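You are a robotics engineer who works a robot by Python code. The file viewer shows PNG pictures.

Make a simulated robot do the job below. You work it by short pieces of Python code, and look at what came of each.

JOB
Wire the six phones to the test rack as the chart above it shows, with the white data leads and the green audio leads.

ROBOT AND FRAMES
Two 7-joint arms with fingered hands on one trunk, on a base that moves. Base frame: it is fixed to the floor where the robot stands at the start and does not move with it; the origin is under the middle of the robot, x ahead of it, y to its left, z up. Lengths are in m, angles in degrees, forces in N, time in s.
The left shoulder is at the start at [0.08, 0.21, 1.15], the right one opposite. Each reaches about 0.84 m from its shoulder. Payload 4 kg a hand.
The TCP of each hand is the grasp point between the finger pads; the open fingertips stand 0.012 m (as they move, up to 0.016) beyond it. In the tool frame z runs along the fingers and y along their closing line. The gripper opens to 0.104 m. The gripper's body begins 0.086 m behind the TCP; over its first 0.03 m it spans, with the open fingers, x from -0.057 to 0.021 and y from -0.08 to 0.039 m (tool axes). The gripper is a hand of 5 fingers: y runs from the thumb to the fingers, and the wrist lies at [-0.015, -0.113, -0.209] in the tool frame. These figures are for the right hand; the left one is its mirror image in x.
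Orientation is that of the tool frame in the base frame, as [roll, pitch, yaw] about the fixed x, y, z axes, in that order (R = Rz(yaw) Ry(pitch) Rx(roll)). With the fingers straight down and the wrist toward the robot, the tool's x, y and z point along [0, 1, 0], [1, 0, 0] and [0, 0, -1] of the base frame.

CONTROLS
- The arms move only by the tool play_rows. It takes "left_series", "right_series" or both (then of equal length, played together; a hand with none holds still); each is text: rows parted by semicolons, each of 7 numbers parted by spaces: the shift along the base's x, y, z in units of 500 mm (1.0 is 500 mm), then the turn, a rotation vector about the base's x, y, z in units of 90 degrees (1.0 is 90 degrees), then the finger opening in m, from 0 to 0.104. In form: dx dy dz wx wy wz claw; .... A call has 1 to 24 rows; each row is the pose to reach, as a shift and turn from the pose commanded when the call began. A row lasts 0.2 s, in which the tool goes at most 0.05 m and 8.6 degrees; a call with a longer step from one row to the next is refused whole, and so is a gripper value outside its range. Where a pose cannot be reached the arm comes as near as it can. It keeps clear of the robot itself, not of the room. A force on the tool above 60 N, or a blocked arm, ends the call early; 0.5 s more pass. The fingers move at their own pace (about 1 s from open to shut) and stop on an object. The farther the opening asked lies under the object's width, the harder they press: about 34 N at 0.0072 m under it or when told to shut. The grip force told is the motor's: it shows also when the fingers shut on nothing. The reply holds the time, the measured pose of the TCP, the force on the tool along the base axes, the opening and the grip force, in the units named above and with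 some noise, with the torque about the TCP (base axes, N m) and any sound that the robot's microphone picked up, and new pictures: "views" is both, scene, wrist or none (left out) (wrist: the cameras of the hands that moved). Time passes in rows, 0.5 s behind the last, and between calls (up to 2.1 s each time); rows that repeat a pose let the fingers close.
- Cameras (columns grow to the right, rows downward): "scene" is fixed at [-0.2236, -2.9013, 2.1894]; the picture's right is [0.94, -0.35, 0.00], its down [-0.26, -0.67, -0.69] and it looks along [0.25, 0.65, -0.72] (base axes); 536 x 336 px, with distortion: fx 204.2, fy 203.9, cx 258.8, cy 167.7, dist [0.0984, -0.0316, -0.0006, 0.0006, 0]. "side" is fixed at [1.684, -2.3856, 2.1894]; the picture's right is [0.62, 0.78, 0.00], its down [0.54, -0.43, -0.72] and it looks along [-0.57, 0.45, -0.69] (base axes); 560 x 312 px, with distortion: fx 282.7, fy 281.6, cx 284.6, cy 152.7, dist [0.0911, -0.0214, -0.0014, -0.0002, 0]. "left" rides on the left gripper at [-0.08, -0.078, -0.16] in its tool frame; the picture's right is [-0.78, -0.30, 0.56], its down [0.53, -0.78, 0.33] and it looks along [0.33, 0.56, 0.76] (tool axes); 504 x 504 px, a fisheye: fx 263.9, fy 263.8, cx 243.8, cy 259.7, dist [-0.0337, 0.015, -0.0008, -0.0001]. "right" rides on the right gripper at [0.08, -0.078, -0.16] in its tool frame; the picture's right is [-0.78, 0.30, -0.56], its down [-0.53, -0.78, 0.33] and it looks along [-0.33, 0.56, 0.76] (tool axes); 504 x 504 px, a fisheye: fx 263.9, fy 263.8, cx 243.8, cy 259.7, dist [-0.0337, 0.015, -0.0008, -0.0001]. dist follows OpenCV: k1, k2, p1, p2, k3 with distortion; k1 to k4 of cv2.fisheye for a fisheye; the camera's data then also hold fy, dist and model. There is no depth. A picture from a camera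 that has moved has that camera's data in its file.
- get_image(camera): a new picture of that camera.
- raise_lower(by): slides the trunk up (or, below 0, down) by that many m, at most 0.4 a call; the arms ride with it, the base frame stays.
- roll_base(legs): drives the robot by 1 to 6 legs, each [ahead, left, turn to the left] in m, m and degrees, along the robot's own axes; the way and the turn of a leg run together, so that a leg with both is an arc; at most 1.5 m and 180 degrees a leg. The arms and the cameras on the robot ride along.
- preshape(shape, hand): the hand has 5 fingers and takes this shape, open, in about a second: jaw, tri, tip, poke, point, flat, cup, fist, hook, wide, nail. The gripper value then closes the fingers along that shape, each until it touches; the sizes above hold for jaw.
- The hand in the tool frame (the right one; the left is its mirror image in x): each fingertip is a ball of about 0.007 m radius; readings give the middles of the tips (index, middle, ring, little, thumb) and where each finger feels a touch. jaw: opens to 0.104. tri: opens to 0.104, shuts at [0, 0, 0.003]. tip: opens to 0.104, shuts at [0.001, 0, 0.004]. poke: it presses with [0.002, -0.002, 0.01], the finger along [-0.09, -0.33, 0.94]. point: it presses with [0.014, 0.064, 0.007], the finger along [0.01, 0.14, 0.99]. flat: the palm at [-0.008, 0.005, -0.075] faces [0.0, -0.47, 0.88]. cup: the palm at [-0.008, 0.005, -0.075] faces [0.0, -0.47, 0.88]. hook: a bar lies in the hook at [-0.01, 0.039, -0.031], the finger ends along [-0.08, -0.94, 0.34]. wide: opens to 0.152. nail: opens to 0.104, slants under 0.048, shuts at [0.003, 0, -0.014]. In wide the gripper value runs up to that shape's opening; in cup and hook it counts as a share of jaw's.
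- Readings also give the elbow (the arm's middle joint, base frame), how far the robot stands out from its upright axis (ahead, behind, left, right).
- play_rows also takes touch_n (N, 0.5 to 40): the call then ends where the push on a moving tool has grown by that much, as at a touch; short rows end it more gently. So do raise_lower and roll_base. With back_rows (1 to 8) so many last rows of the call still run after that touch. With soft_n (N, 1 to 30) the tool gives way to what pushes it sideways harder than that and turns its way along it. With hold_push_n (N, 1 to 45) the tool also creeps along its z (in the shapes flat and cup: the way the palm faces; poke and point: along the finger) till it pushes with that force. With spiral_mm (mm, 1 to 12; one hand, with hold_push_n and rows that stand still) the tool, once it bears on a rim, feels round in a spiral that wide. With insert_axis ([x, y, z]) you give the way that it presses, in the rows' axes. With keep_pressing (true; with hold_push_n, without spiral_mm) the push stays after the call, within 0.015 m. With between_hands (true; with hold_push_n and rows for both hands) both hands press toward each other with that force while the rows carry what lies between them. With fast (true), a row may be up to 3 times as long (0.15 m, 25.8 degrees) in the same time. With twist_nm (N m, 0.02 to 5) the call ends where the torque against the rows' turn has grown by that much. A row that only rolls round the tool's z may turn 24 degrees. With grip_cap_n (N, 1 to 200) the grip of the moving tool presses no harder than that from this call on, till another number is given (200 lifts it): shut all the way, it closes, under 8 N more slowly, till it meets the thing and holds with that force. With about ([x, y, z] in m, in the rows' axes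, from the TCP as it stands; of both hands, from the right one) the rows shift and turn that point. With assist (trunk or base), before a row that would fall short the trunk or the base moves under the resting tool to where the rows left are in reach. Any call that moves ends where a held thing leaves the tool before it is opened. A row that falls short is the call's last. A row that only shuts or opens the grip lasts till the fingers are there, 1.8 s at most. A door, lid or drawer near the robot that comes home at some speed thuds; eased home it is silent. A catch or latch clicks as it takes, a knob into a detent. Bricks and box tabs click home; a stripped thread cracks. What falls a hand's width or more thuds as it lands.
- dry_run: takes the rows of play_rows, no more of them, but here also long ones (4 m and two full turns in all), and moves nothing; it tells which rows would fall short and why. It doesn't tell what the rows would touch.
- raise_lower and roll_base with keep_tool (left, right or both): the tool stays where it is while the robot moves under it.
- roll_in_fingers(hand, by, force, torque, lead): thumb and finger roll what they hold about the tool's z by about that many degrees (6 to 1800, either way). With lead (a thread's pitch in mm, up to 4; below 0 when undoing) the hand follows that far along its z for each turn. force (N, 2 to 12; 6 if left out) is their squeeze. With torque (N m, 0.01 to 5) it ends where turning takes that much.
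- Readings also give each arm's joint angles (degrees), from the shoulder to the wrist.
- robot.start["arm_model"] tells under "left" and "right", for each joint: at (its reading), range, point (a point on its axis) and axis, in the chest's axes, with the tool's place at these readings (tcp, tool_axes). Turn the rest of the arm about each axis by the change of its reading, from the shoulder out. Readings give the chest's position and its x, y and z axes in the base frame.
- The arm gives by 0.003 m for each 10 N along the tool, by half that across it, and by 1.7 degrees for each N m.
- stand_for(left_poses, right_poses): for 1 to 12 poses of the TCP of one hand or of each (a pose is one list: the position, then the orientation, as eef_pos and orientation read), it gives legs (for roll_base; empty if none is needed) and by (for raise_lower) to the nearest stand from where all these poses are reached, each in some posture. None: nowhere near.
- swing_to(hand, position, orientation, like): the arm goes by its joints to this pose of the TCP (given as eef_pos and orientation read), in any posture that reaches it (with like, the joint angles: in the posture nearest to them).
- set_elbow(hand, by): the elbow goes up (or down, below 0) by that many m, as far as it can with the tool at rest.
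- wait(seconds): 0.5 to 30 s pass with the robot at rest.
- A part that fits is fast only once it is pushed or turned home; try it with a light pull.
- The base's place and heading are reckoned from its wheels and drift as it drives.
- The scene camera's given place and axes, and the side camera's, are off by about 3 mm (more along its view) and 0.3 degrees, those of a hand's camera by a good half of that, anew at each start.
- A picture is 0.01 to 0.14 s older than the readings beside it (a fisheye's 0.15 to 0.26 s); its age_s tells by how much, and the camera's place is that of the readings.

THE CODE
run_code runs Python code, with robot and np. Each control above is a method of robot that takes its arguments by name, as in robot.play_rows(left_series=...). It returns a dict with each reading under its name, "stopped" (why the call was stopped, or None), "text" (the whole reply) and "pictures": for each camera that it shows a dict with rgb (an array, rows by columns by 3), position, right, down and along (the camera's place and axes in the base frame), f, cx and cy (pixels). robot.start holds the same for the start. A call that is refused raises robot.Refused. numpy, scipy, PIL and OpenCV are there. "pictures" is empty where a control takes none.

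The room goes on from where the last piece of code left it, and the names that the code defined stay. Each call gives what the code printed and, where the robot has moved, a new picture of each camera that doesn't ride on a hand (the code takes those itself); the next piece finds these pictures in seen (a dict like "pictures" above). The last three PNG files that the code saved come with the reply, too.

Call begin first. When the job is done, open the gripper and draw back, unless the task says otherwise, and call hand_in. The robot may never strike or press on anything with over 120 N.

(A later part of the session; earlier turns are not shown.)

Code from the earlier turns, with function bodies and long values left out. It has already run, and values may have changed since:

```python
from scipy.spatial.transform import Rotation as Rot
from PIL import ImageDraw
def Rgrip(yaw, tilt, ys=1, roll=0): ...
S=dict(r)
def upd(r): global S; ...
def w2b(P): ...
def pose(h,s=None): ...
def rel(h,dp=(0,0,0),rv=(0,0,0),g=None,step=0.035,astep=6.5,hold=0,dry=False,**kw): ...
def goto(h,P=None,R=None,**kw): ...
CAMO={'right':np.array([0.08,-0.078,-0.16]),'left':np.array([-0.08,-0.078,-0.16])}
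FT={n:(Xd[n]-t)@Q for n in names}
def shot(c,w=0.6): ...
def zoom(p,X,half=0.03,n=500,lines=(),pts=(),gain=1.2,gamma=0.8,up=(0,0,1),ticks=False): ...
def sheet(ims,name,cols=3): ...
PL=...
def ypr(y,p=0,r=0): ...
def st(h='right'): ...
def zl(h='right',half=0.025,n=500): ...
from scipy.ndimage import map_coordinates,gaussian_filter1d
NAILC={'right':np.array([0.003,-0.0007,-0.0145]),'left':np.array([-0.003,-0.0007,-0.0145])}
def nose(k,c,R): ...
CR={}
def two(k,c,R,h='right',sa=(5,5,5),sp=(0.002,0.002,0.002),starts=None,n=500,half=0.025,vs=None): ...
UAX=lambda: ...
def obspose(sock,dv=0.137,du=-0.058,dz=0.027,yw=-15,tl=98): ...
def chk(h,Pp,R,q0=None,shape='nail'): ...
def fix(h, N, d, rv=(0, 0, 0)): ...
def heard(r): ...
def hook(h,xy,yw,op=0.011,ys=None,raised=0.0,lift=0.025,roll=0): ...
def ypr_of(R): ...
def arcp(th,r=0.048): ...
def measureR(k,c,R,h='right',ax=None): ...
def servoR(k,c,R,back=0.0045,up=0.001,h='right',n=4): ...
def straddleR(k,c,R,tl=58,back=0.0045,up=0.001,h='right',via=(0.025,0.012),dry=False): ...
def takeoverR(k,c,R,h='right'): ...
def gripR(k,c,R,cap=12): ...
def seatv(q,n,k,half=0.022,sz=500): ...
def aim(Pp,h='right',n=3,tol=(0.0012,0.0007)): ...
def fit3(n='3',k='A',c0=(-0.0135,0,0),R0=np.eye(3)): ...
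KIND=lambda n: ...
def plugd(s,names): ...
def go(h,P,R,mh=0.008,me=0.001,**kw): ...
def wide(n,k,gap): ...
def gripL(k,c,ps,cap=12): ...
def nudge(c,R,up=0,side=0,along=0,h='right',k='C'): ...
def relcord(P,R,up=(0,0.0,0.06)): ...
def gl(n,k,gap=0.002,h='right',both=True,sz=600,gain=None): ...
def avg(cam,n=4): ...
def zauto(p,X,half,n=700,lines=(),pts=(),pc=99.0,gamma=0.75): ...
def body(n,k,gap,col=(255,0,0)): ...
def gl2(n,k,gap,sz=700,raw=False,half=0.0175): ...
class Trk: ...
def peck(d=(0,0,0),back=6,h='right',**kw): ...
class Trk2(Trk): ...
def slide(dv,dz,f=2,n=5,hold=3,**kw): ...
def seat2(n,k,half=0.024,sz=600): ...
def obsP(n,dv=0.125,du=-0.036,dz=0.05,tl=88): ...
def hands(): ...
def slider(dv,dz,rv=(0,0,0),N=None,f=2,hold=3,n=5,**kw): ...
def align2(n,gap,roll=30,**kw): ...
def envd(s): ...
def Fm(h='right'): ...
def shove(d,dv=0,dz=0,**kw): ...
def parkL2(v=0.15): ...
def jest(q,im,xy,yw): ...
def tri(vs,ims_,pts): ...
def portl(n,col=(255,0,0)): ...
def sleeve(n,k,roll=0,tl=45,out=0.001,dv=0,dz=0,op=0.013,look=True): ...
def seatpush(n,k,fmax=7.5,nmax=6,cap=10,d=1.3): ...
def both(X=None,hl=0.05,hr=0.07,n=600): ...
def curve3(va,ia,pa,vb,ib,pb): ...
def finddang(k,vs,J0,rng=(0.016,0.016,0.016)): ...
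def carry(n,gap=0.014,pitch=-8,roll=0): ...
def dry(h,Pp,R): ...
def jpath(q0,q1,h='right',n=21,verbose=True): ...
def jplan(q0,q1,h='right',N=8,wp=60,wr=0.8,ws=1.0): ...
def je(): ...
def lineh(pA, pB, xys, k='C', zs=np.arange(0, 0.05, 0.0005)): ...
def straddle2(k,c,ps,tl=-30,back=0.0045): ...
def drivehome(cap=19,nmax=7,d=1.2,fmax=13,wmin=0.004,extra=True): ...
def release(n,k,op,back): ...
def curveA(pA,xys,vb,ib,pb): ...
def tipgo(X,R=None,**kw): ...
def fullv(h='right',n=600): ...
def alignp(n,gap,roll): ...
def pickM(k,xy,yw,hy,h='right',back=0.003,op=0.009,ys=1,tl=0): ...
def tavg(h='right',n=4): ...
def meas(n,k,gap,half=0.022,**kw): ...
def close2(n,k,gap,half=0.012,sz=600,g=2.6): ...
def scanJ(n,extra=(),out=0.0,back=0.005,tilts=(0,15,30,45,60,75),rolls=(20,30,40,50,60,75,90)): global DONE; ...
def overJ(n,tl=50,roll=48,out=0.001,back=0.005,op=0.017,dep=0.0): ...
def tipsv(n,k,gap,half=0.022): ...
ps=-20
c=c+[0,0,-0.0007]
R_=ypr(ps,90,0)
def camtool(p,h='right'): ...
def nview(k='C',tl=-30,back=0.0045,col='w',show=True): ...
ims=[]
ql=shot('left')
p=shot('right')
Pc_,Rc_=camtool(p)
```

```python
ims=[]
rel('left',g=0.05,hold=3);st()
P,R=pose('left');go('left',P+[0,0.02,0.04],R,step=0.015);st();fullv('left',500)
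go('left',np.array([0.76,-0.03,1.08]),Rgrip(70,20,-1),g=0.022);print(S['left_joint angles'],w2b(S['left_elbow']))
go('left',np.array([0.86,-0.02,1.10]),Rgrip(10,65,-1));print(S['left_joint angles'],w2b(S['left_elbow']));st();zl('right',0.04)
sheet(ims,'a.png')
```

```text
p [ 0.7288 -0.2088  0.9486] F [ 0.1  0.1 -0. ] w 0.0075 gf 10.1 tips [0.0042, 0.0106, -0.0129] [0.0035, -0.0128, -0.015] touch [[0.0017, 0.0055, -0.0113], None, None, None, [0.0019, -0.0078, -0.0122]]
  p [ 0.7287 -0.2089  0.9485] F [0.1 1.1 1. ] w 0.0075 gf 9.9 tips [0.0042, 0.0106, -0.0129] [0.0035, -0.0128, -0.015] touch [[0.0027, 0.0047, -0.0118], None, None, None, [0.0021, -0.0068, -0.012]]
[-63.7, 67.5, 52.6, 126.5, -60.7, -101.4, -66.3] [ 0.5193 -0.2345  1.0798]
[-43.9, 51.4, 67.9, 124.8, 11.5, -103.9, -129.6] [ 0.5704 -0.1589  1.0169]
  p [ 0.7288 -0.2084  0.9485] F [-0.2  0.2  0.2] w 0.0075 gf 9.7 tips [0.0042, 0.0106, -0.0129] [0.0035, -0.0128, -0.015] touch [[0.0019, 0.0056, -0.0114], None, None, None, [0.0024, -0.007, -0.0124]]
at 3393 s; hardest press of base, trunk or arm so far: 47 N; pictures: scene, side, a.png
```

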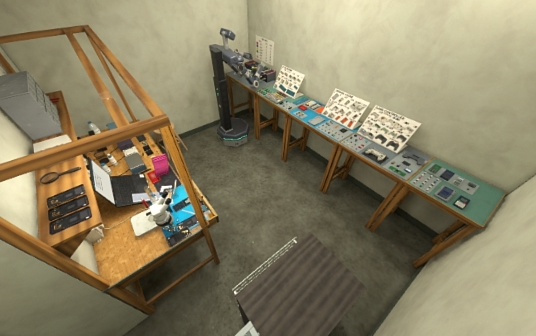

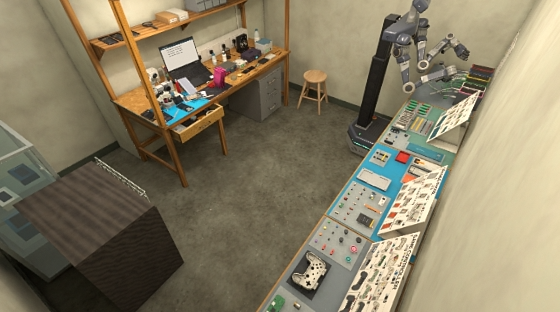

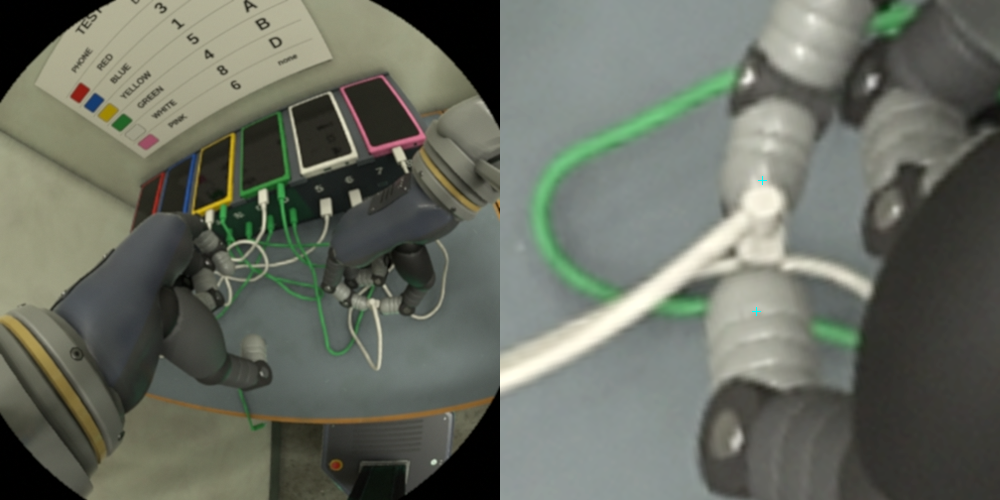

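```python
Pl,Rl=obspose('whiteC',dv=0.14,du=-0.04,dz=0.052,tl=88)
for q0 in ([10,25,-50,110,0,-50,-50],S['left_joint angles']):
    s,q=chk('left',Pl+Rl@NAILC['left'],Rl,np.array(q0,float))
    s,q=chk('left',[0.86,0.03,1.12],Rgrip(0,65,-1),np.array(q0,float))
```

```text
left e 0.0 m 35.2 [  30.   46.  -51.   82.   89.  -33. -137.] elb [0.59 0.13 0.99] {'plugs': 0.039}
left e 0.0 m 34.9 [ 61.  45. -44. 112.  74. -71. -93.] elb [0.51 0.2  0.99] {}
left e 0.0 m 26.6 [  -8.   36.   10.   82.   63.  -59. -145.] elb [ 0.58 -0.01  0.96] {'plugs': 0.039}
left e 0.0 m 23.5 [  31.   36.   -6.  112.   60.  -91. -102.] elb [0.55 0.1  0.95] {}
at 3393 s; hardest press of base, trunk or arm so far: 47 N; pictures: none, as the robot has not moved
```

```python
go('left',np.array([0.88,0.08,1.11]),Rgrip(0,70,-1));print(S['left_joint angles'],w2b(S['left_elbow']))
upd(robot.set_elbow(hand='left',by=-0.08));print(S['left_joint angles'],w2b(S['left_elbow']))
print(goto('left',Pl+[-0.015,0.03,0.015],Rl,dry=True)['text'][:300]);st()
```

```text
[-5.5, 48.3, 53.4, 107.6, 39.9, -115.9, -131.7] [ 0.6303 -0.0254  0.9987]
[21.5, 35.3, 16.6, 107.7, 60.4, -98.9, -116.8] [0.5666 0.0684 0.953 ]
every row is in reach
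left fingertips at the last pose, as now bent (base frame): [[0.979, 0.122, 1.102], [0.945, 0.143, 1.115], [0.938, 0.146, 1.131], [0.931, 0.147, 1.144], [0.977, 0.159, 1.103]]
  p [ 0.7291 -0.2072  0.9487] F [-0.7  0.2 -0.5] w 0.0075 gf 9.4 tips [0.0042, 0.0106, -0.0129] [0.0035, -0.0128, -0.015] touch [[0.002, 0.0049, -0.0113], None, None, None, [0.0022, -0.0079, -0.0126]]
at 3396 s; hardest press of base, trunk or arm so far: 47 N; pictures: scene, side
```

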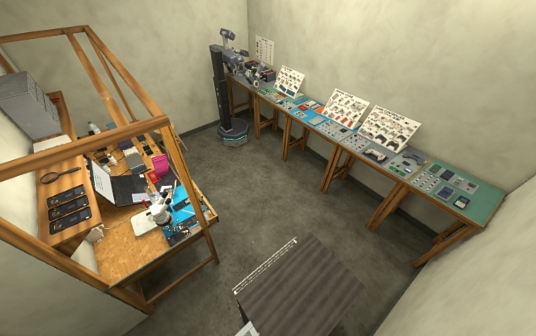

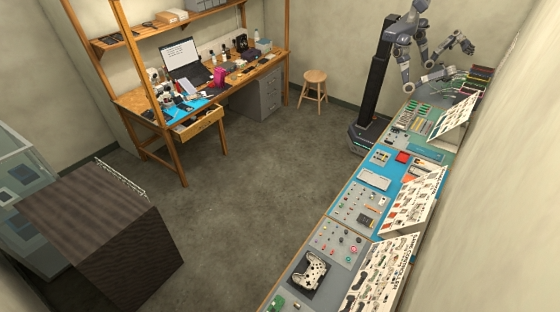

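```python
ims=[]
carry('whiteC',0.014,pitch=-5);je()
obsP('whiteC',dv=0.135,du=-0.038,dz=0.055);print(hands(),S['left_joint angles'],w2b(S['left_elbow']))
gl2('whiteC','C',0.014,half=0.028,sz=700);sheet(ims,'a.png',2)
```

```text
p [ 0.7292 -0.2089  0.9843] F [-0.4 -0.3  0.3] w 0.0075 gf 10.1 tips [0.0042, 0.0106, -0.0129] [0.0035, -0.0128, -0.015] touch [[0.0018, 0.0047, -0.0114], None, None, None, [0.0018, -0.0067, -0.0124]]
  p [ 0.7933 -0.195   0.9827] F [1.  0.2 0. ] w 0.0075 gf 10.1 tips [0.0042, 0.0106, -0.0129] [0.0035, -0.0128, -0.015] touch [[0.0016, 0.0049, -0.0112], None, None, None, [0.0018, -0.0065, -0.012]]
  p [ 0.8878 -0.1868  0.9575] F [-0.2  0.5 -0.7] w 0.0075 gf 10.3 tips [0.0042, 0.0106, -0.0129] [0.0035, -0.0128, -0.015] touch [[0.0021, 0.0049, -0.0111], None, None, None, [0.0024, -0.0071, -0.0116]]
  q [ 26.  31. -59. 101.  30. -52. -68.] elb [ 0.53  -0.484  0.944] w 0.0075 10.3
goto err [ 0.0036 -0.0018 -0.    ]
0.05 [-5.4, 36.2, 5.3, 82.4, 64.1, -57.5, -143.3] [ 0.58   -0.0034  0.9574]
  reg True True
  p [ 0.8868 -0.1874  0.9577] F [ 0.6  0.1 -0.2] w 0.0062 gf 10.2 tips [0.0053, 0.0094, -0.0123] [0.0038, -0.0132, -0.015] touch [[0.0031, 0.0052, -0.0109], None, None, None, [0.0029, -0.0073, -0.0121]]
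at 3408 s; hardest press of base, trunk or arm so far: 47 N; pictures: scene, side, a.png
```

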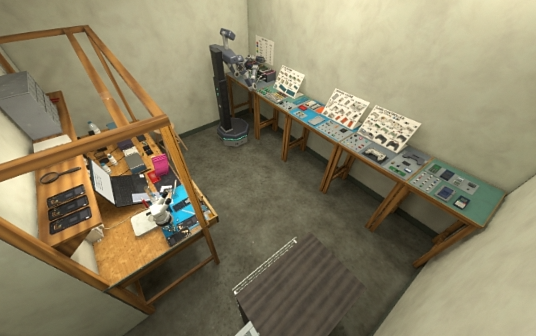

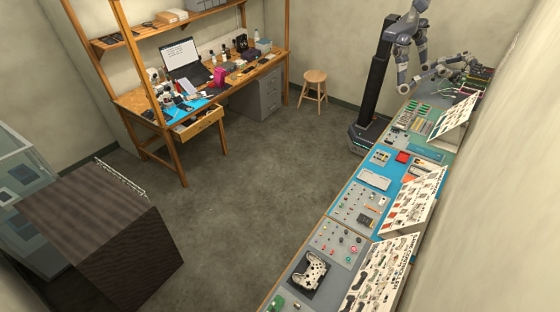

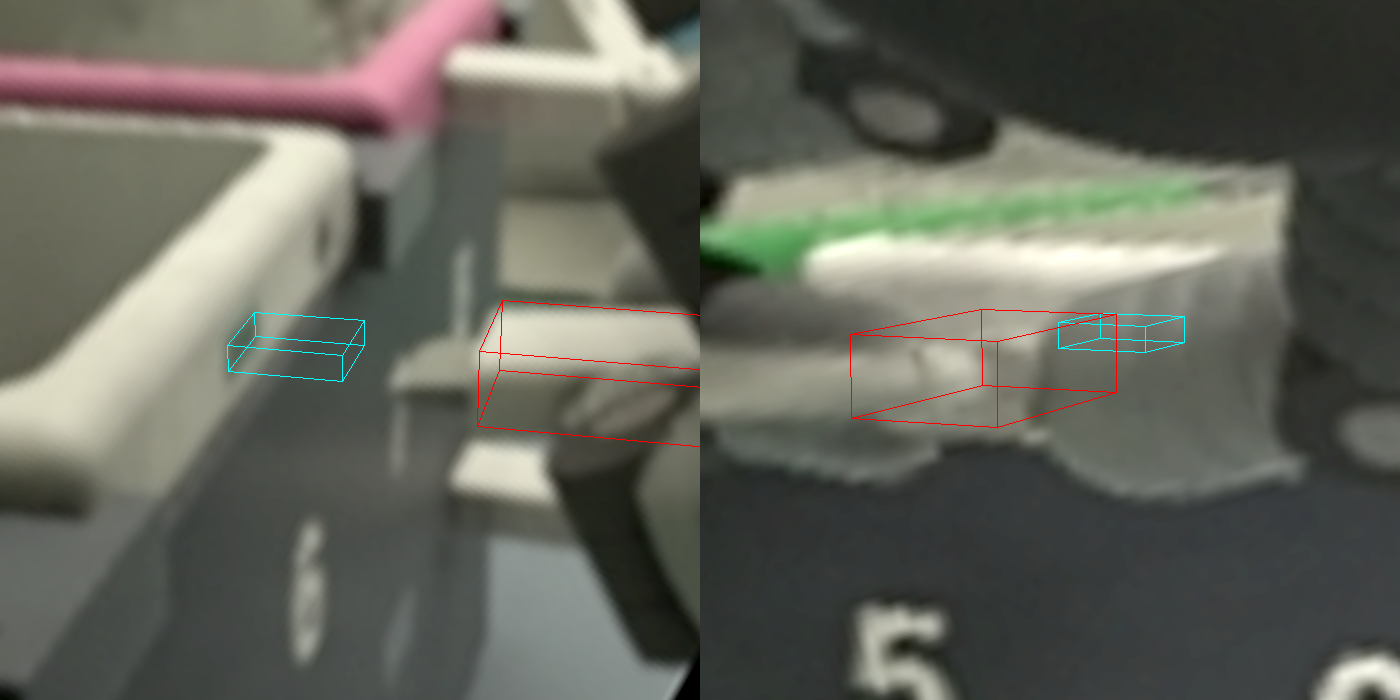

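```python
ims=[]
c0=FT['whiteC']+[-0.013-PL['C']['l']-PL['C']['L']/2,-0.0018,-0.0004]
c,R=two('C',c0,ypr(0,3,0),vs=[gl.p,gl.q],half=0.02,n=700,starts=[((0,0,0),(r,0,y)) for r in (-6,0,6) for y in (-3,3)]);print(ypr_of(R),((nose('C',c,R)-FT['whiteC'])*1e3).round(1))
ims.append(zauto(gl.p,c,0.02,700));ims.append(zauto(gl.q,c,0.02,700))
sheet(ims,'a.png',2)
```

```text
fit C c [ 0.8778 -0.1898  0.9604] ypr [-3.   4.3 -2. ] score 26.7 inl 35 / 52
   nose [ 0.8951 -0.1907  0.9591] in tool [ 3.1 -2.2 -9.1]
[-3.   4.3 -2. ] [-12.9  -4.5  -3.2]
at 3408 s; hardest press of base, trunk or arm so far: 47 N; pictures: a.png
```

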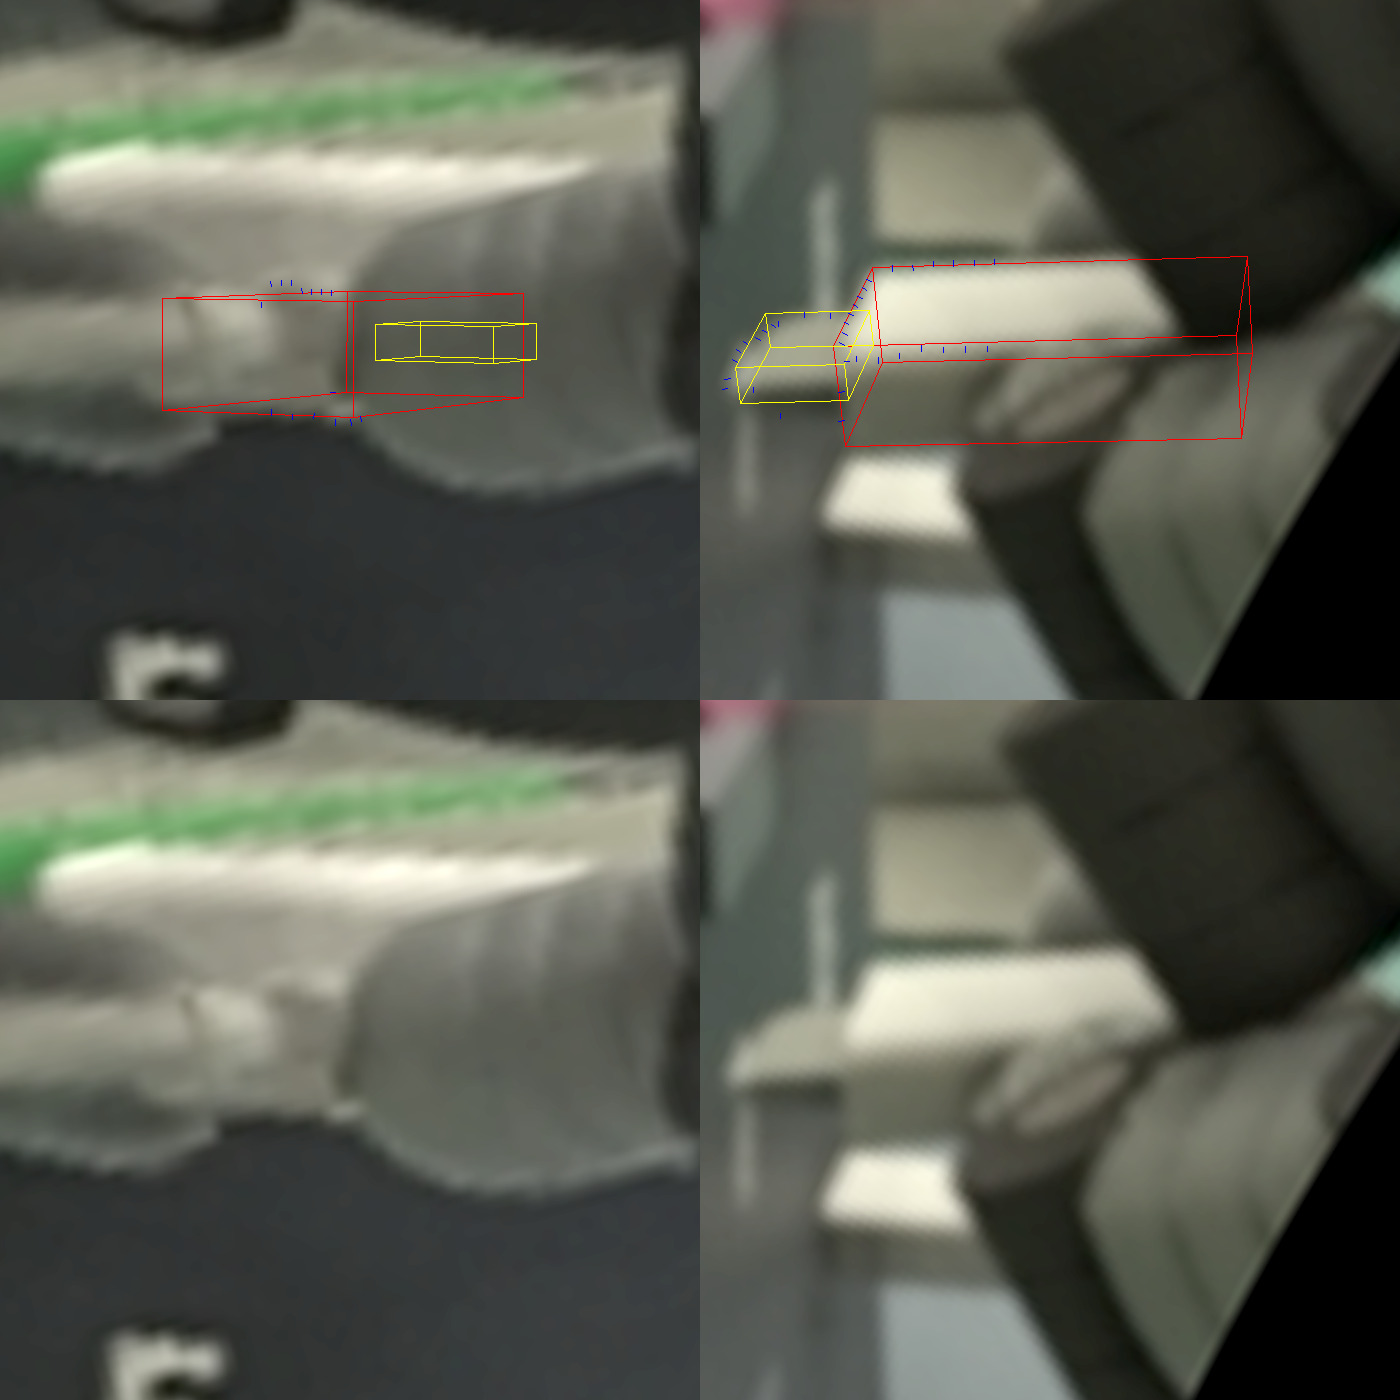

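```python
ims=[]
N=nose('C',c,R);fix('right',N,[7.5,3.8,2.8],[1.5,-4,2])
gl2('whiteC','C',0.005,half=0.02,sz=700,raw=True);sheet(ims,'a.png',2)
```

```text
reg True True
  p [ 0.8937 -0.1841  0.9598] F [-0.2 -0.  -0.2] w 0.0062 gf 10.6 tips [0.0053, 0.0094, -0.0123] [0.0038, -0.0132, -0.015] touch [[0.0029, 0.0055, -0.0107], None, None, None, [0.0026, -0.008, -0.012]]
at 3410 s; hardest press of base, trunk or arm so far: 47 N; pictures: scene, side, a.png
```

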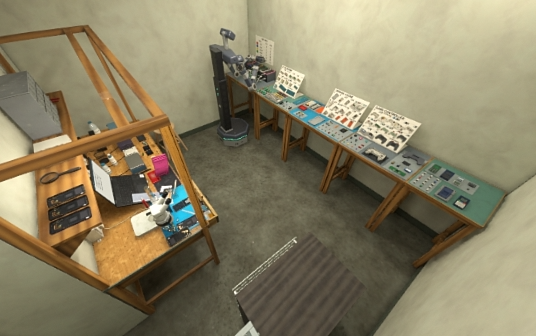

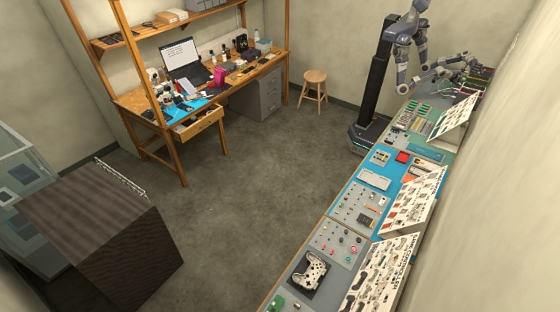

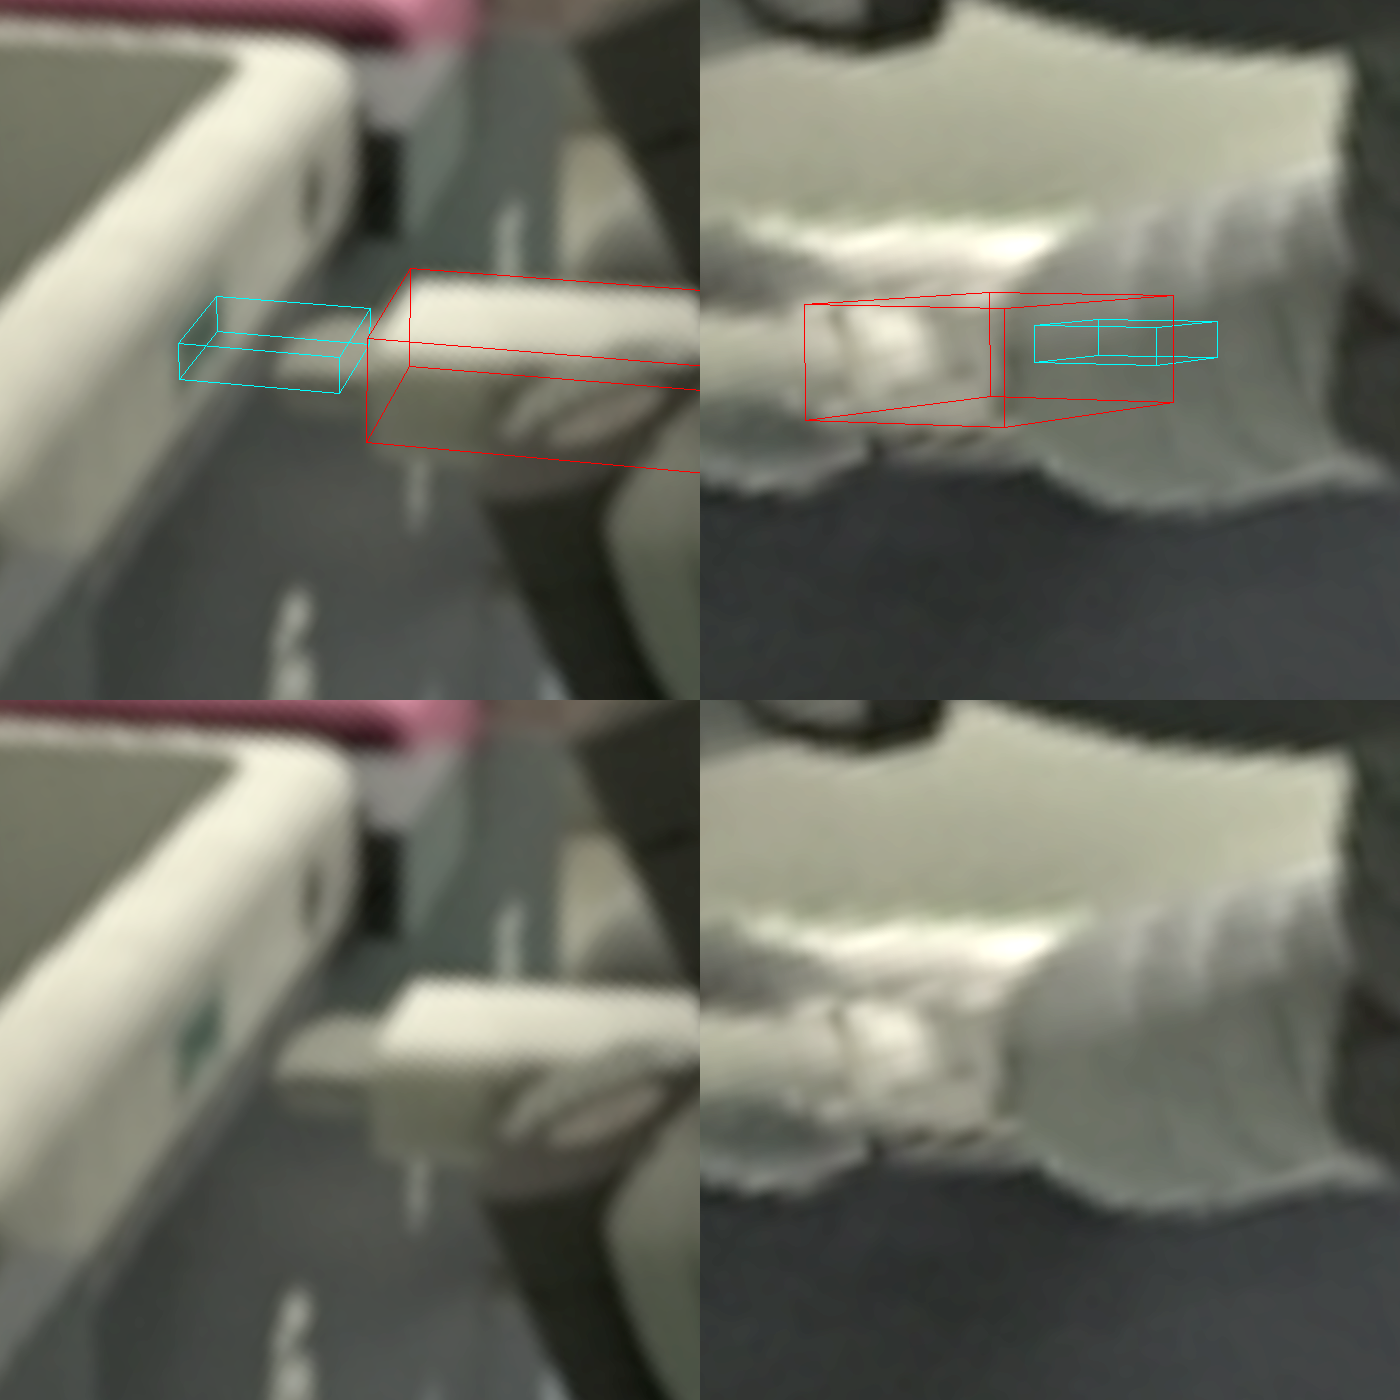

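```python
ims=[]
fix('right',FT['whiteC']+[-0.005,0,0],[3,0,0.8],[0,-1.5,0])
gl2('whiteC','C',0.002,half=0.014,sz=700,raw=True);sheet(ims,'a.png',2)
```

```text
reg True True
  p [ 0.897  -0.1848  0.96  ] F [ 0.1 -0.3 -0.3] w 0.0062 gf 10.4 tips [0.0053, 0.0094, -0.0123] [0.0038, -0.0132, -0.015] touch [[0.0028, 0.0052, -0.0109], None, None, None, [0.0031, -0.0072, -0.0116]]
at 3412 s; hardest press of base, trunk or arm so far: 47 N; pictures: scene, side, a.png
```

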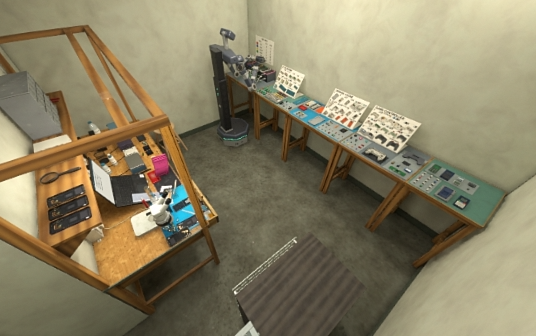

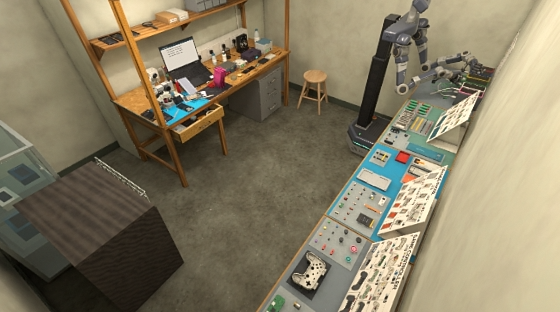

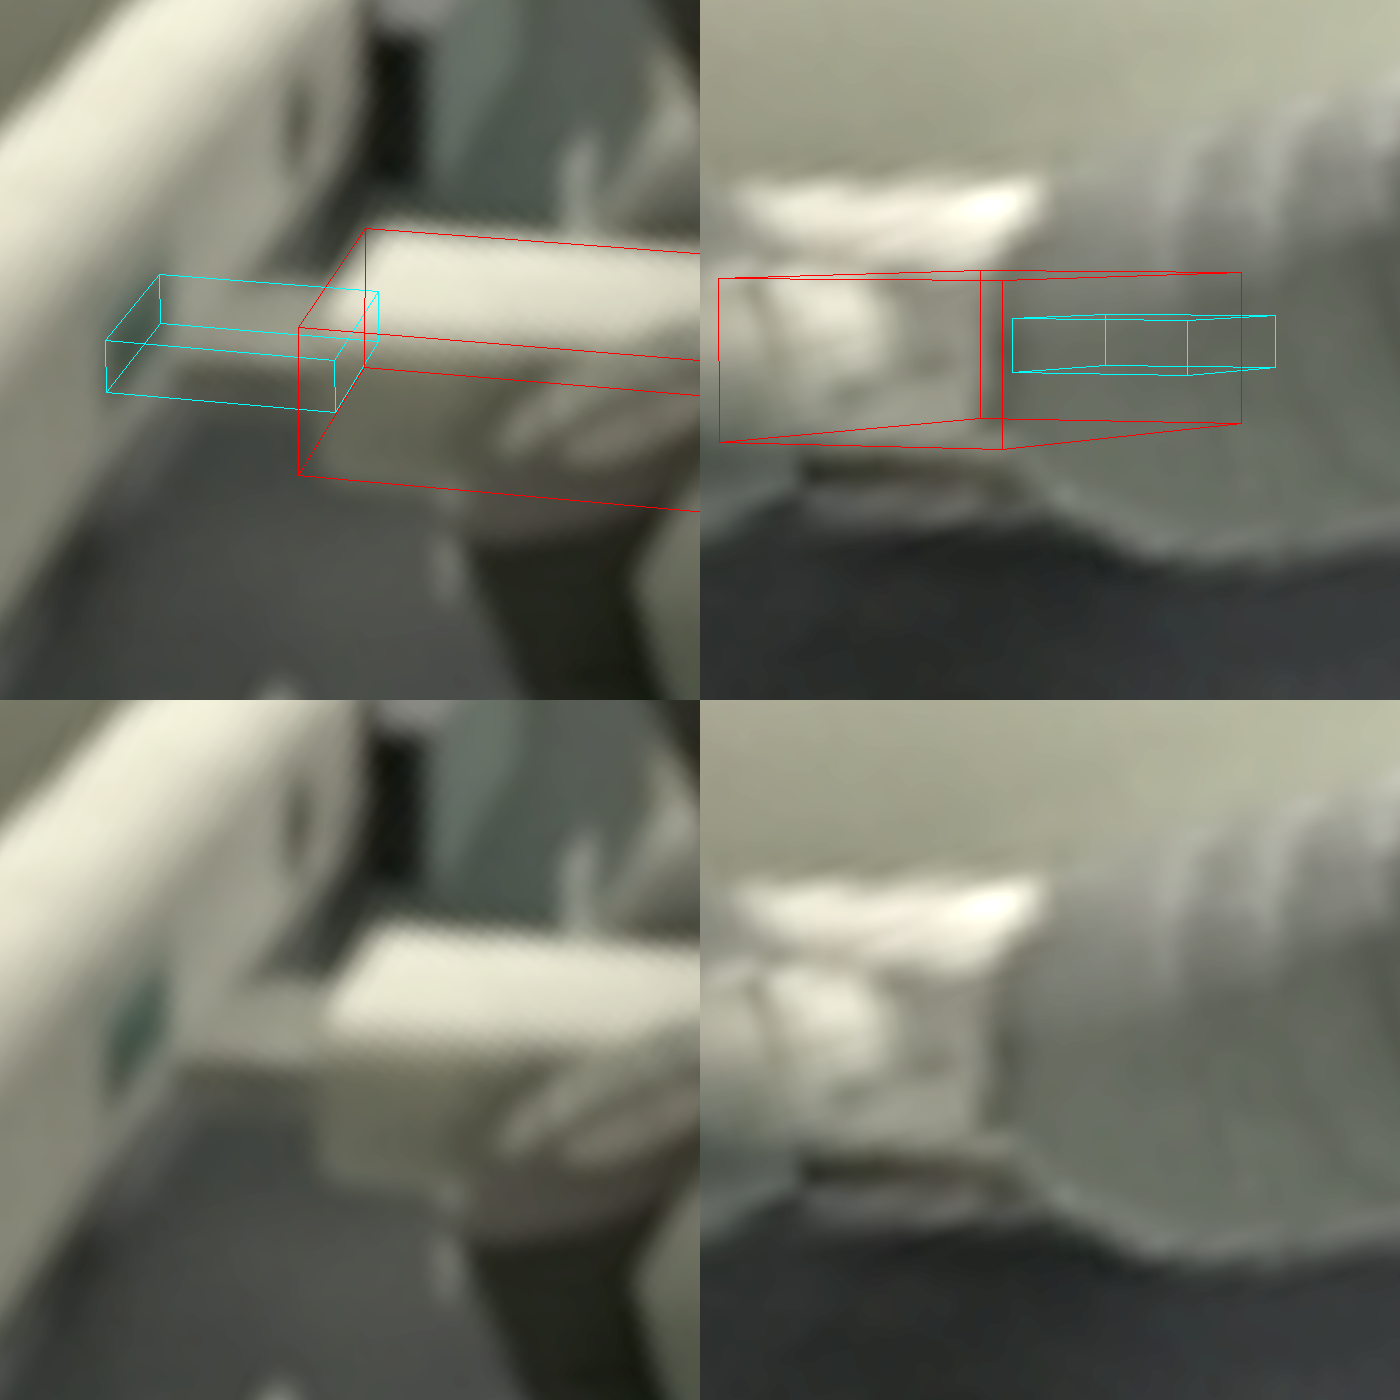

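```python
ims=[]
P0=pose('right')[0]
for i,d in enumerate((2.2,1.3,1.3,1.3)):
    r=shove(d);print(((pose('right')[0]-P0)*1e3).round(1))
    if Fm()[0]<-1.8: break
gl2('whiteC','C',-0.001,half=0.014,sz=700,raw=True);sheet(ims,'a.png',2)
```

```text
shove 2.2 F [-0.1 -0.1 -0.5] w 0.0062 gf 10.0  [[0.0034, 0.0053, -0.012], [0.0027, -0.0084, -0.012]]
[0.7 0.2 0.5]
  shove 1.3 F [-1.3  0.5 -1.3] w 0.0062 gf 10.0  [[0.0033, 0.0053, -0.012], [0.0032, -0.008, -0.0124]]
[3.  0.3 0.8]
  shove 1.3 F [-3.1 -0.7 -0.9] w 0.0062 gf 10.9  [[0.0034, 0.0054, -0.0121], [0.0017, -0.008, -0.0109]]
[5.2 1.8 2.5]
  reg True True
  p [ 0.9023 -0.183   0.9625] F [-2.7 -1.2 -0.8] w 0.0062 gf 9.5 tips [0.0053, 0.0094, -0.0123] [0.0038, -0.0132, -0.015] touch [[0.0033, 0.0045, -0.0112], None, None, None, [0.0023, -0.0084, -0.0118]]
at 3417 s; hardest press of base, trunk or arm so far: 47 N; pictures: scene, side, a.png
```

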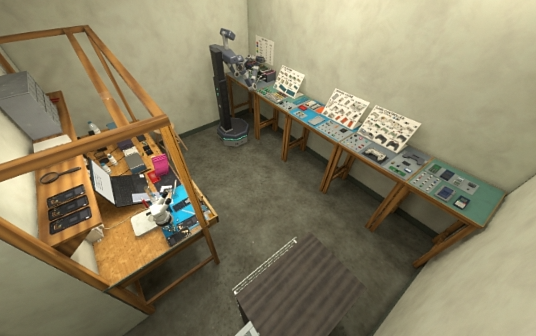

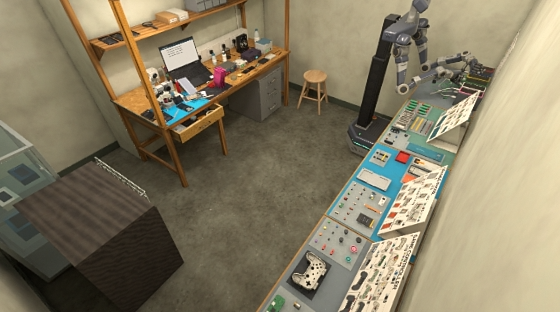

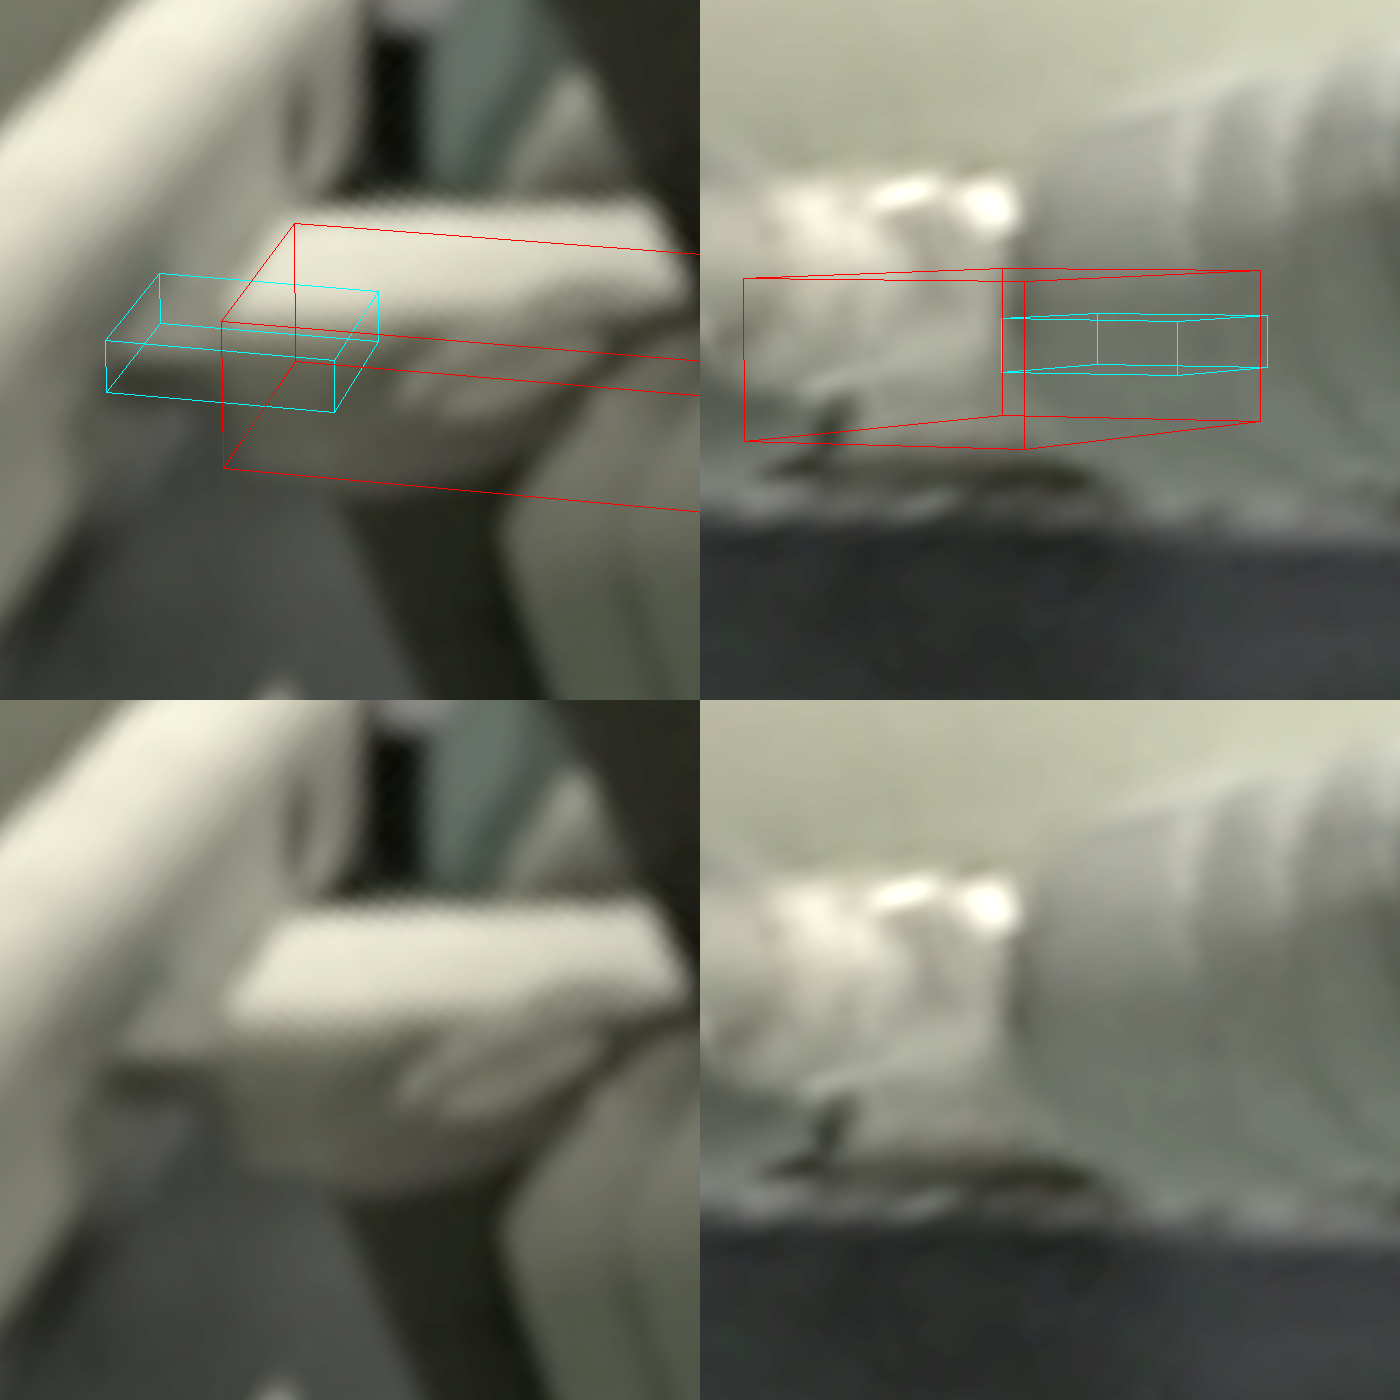

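```python
ims=[]
P0=pose('right')[0]
slider(-0.8,-1.6,f=2.5);st();print(((pose('right')[0]-P0)*1e3).round(1))
gl2('whiteC','C',-0.002,half=0.014,sz=700,raw=True);sheet(ims,'a.png',2)
```

```text
p [ 0.9013 -0.184   0.9591] F [-2.2  0.5  0.4] w 0.0063 gf 10.1 tips [0.0053, 0.0094, -0.0123] [0.0038, -0.0132, -0.015] touch [[0.0028, 0.0053, -0.011], None, None, None, [0.0024, -0.0073, -0.0118]]
[-0.9 -1.  -3.4]
  reg True True
  p [ 0.9013 -0.184   0.959 ] F [-2.1  0.1  0.8] w 0.0063 gf 9.6 tips [0.0053, 0.0094, -0.0123] [0.0032, -0.0128, -0.0155] touch [[0.0032, 0.0051, -0.011], None, None, None, [0.0017, -0.008, -0.0115]]
at 3420 s; hardest press of base, trunk or arm so far: 47 N; pictures: scene, side, a.png
```

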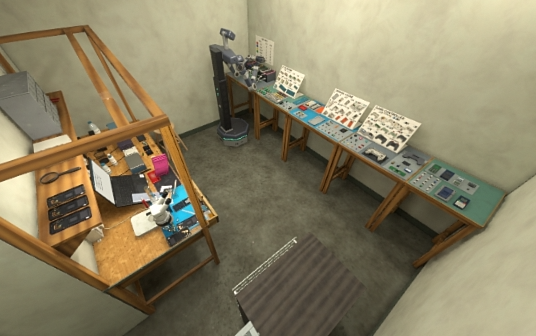

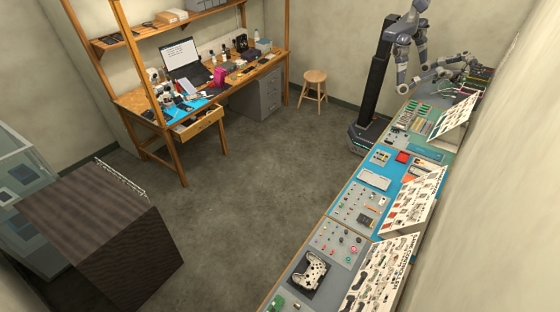

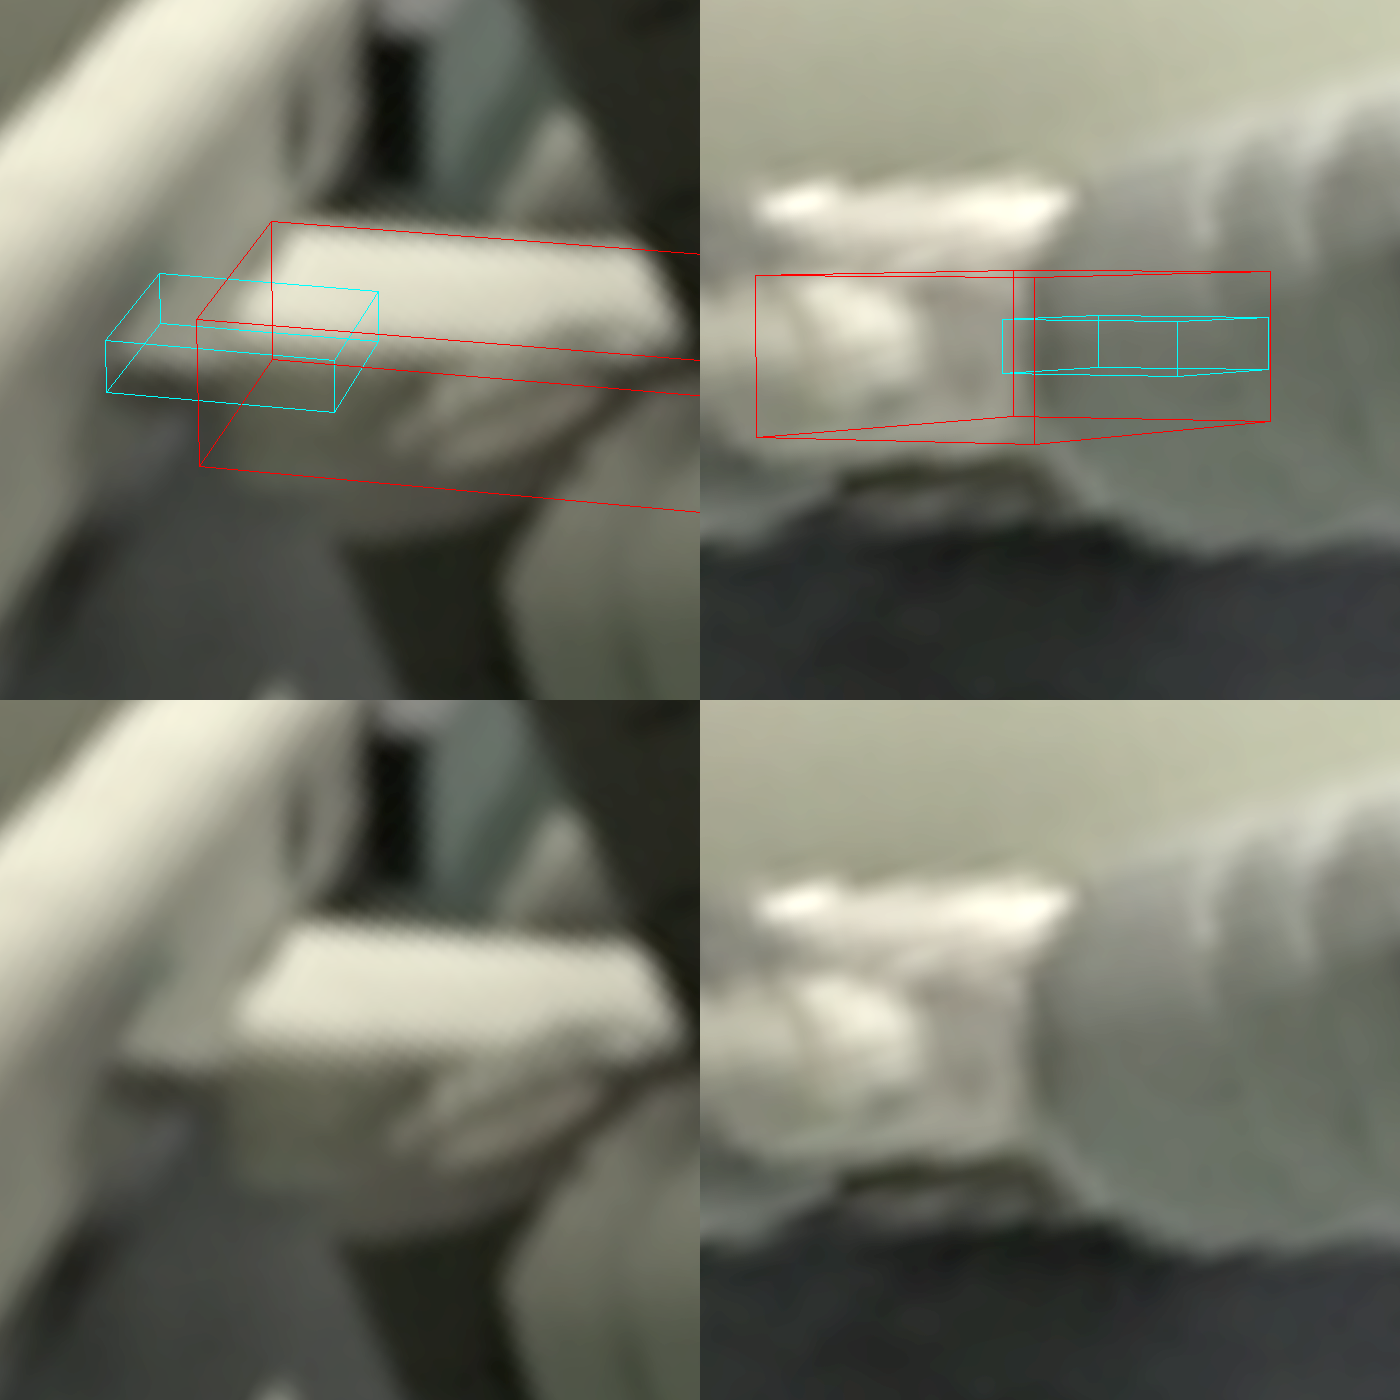

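```python
ims=[]
P0=pose('right')[0]
slider(0,0,(3,0,0),FT['whiteC'],f=3);st()
rel('right',hold=5,hold_push_n=5,insert_axis=UAX(),grip_cap_n=14);st();print(((pose('right')[0]-P0)*1e3).round(1))
gl2('whiteC','C',-0.003,half=0.014,sz=700,raw=True);sheet(ims,'a.png',2)
```

```text
p [ 0.9015 -0.1838  0.9592] F [-3.  -0.3  0.5] w 0.0063 gf 9.8 tips [0.0053, 0.0094, -0.0123] [0.0042, -0.0124, -0.0152] touch [[0.0027, 0.0049, -0.0108], None, None, None, [0.002, -0.0088, -0.0116]]
  p [ 0.9023 -0.1823  0.96  ] F [-4.3 -0.4 -0. ] w 0.0067 gf 14.0 tips [0.0037, 0.0106, -0.0138] [0.0042, -0.0124, -0.0152] touch [[0.0006, 0.0045, -0.0101], None, None, None, [0.002, -0.0091, -0.0101]]
[0.9 1.7 1. ]
  reg True True
  p [ 0.9023 -0.1823  0.96  ] F [-4.8 -0.8  0.1] w 0.0067 gf 14.2 tips [0.0037, 0.0106, -0.0138] [0.0042, -0.0124, -0.0152] touch [[0.0005, 0.0055, -0.0098], None, None, None, [0.0022, -0.0085, -0.0098]]
at 3424 s; hardest press of base, trunk or arm so far: 47 N; pictures: scene, side, a.png
```

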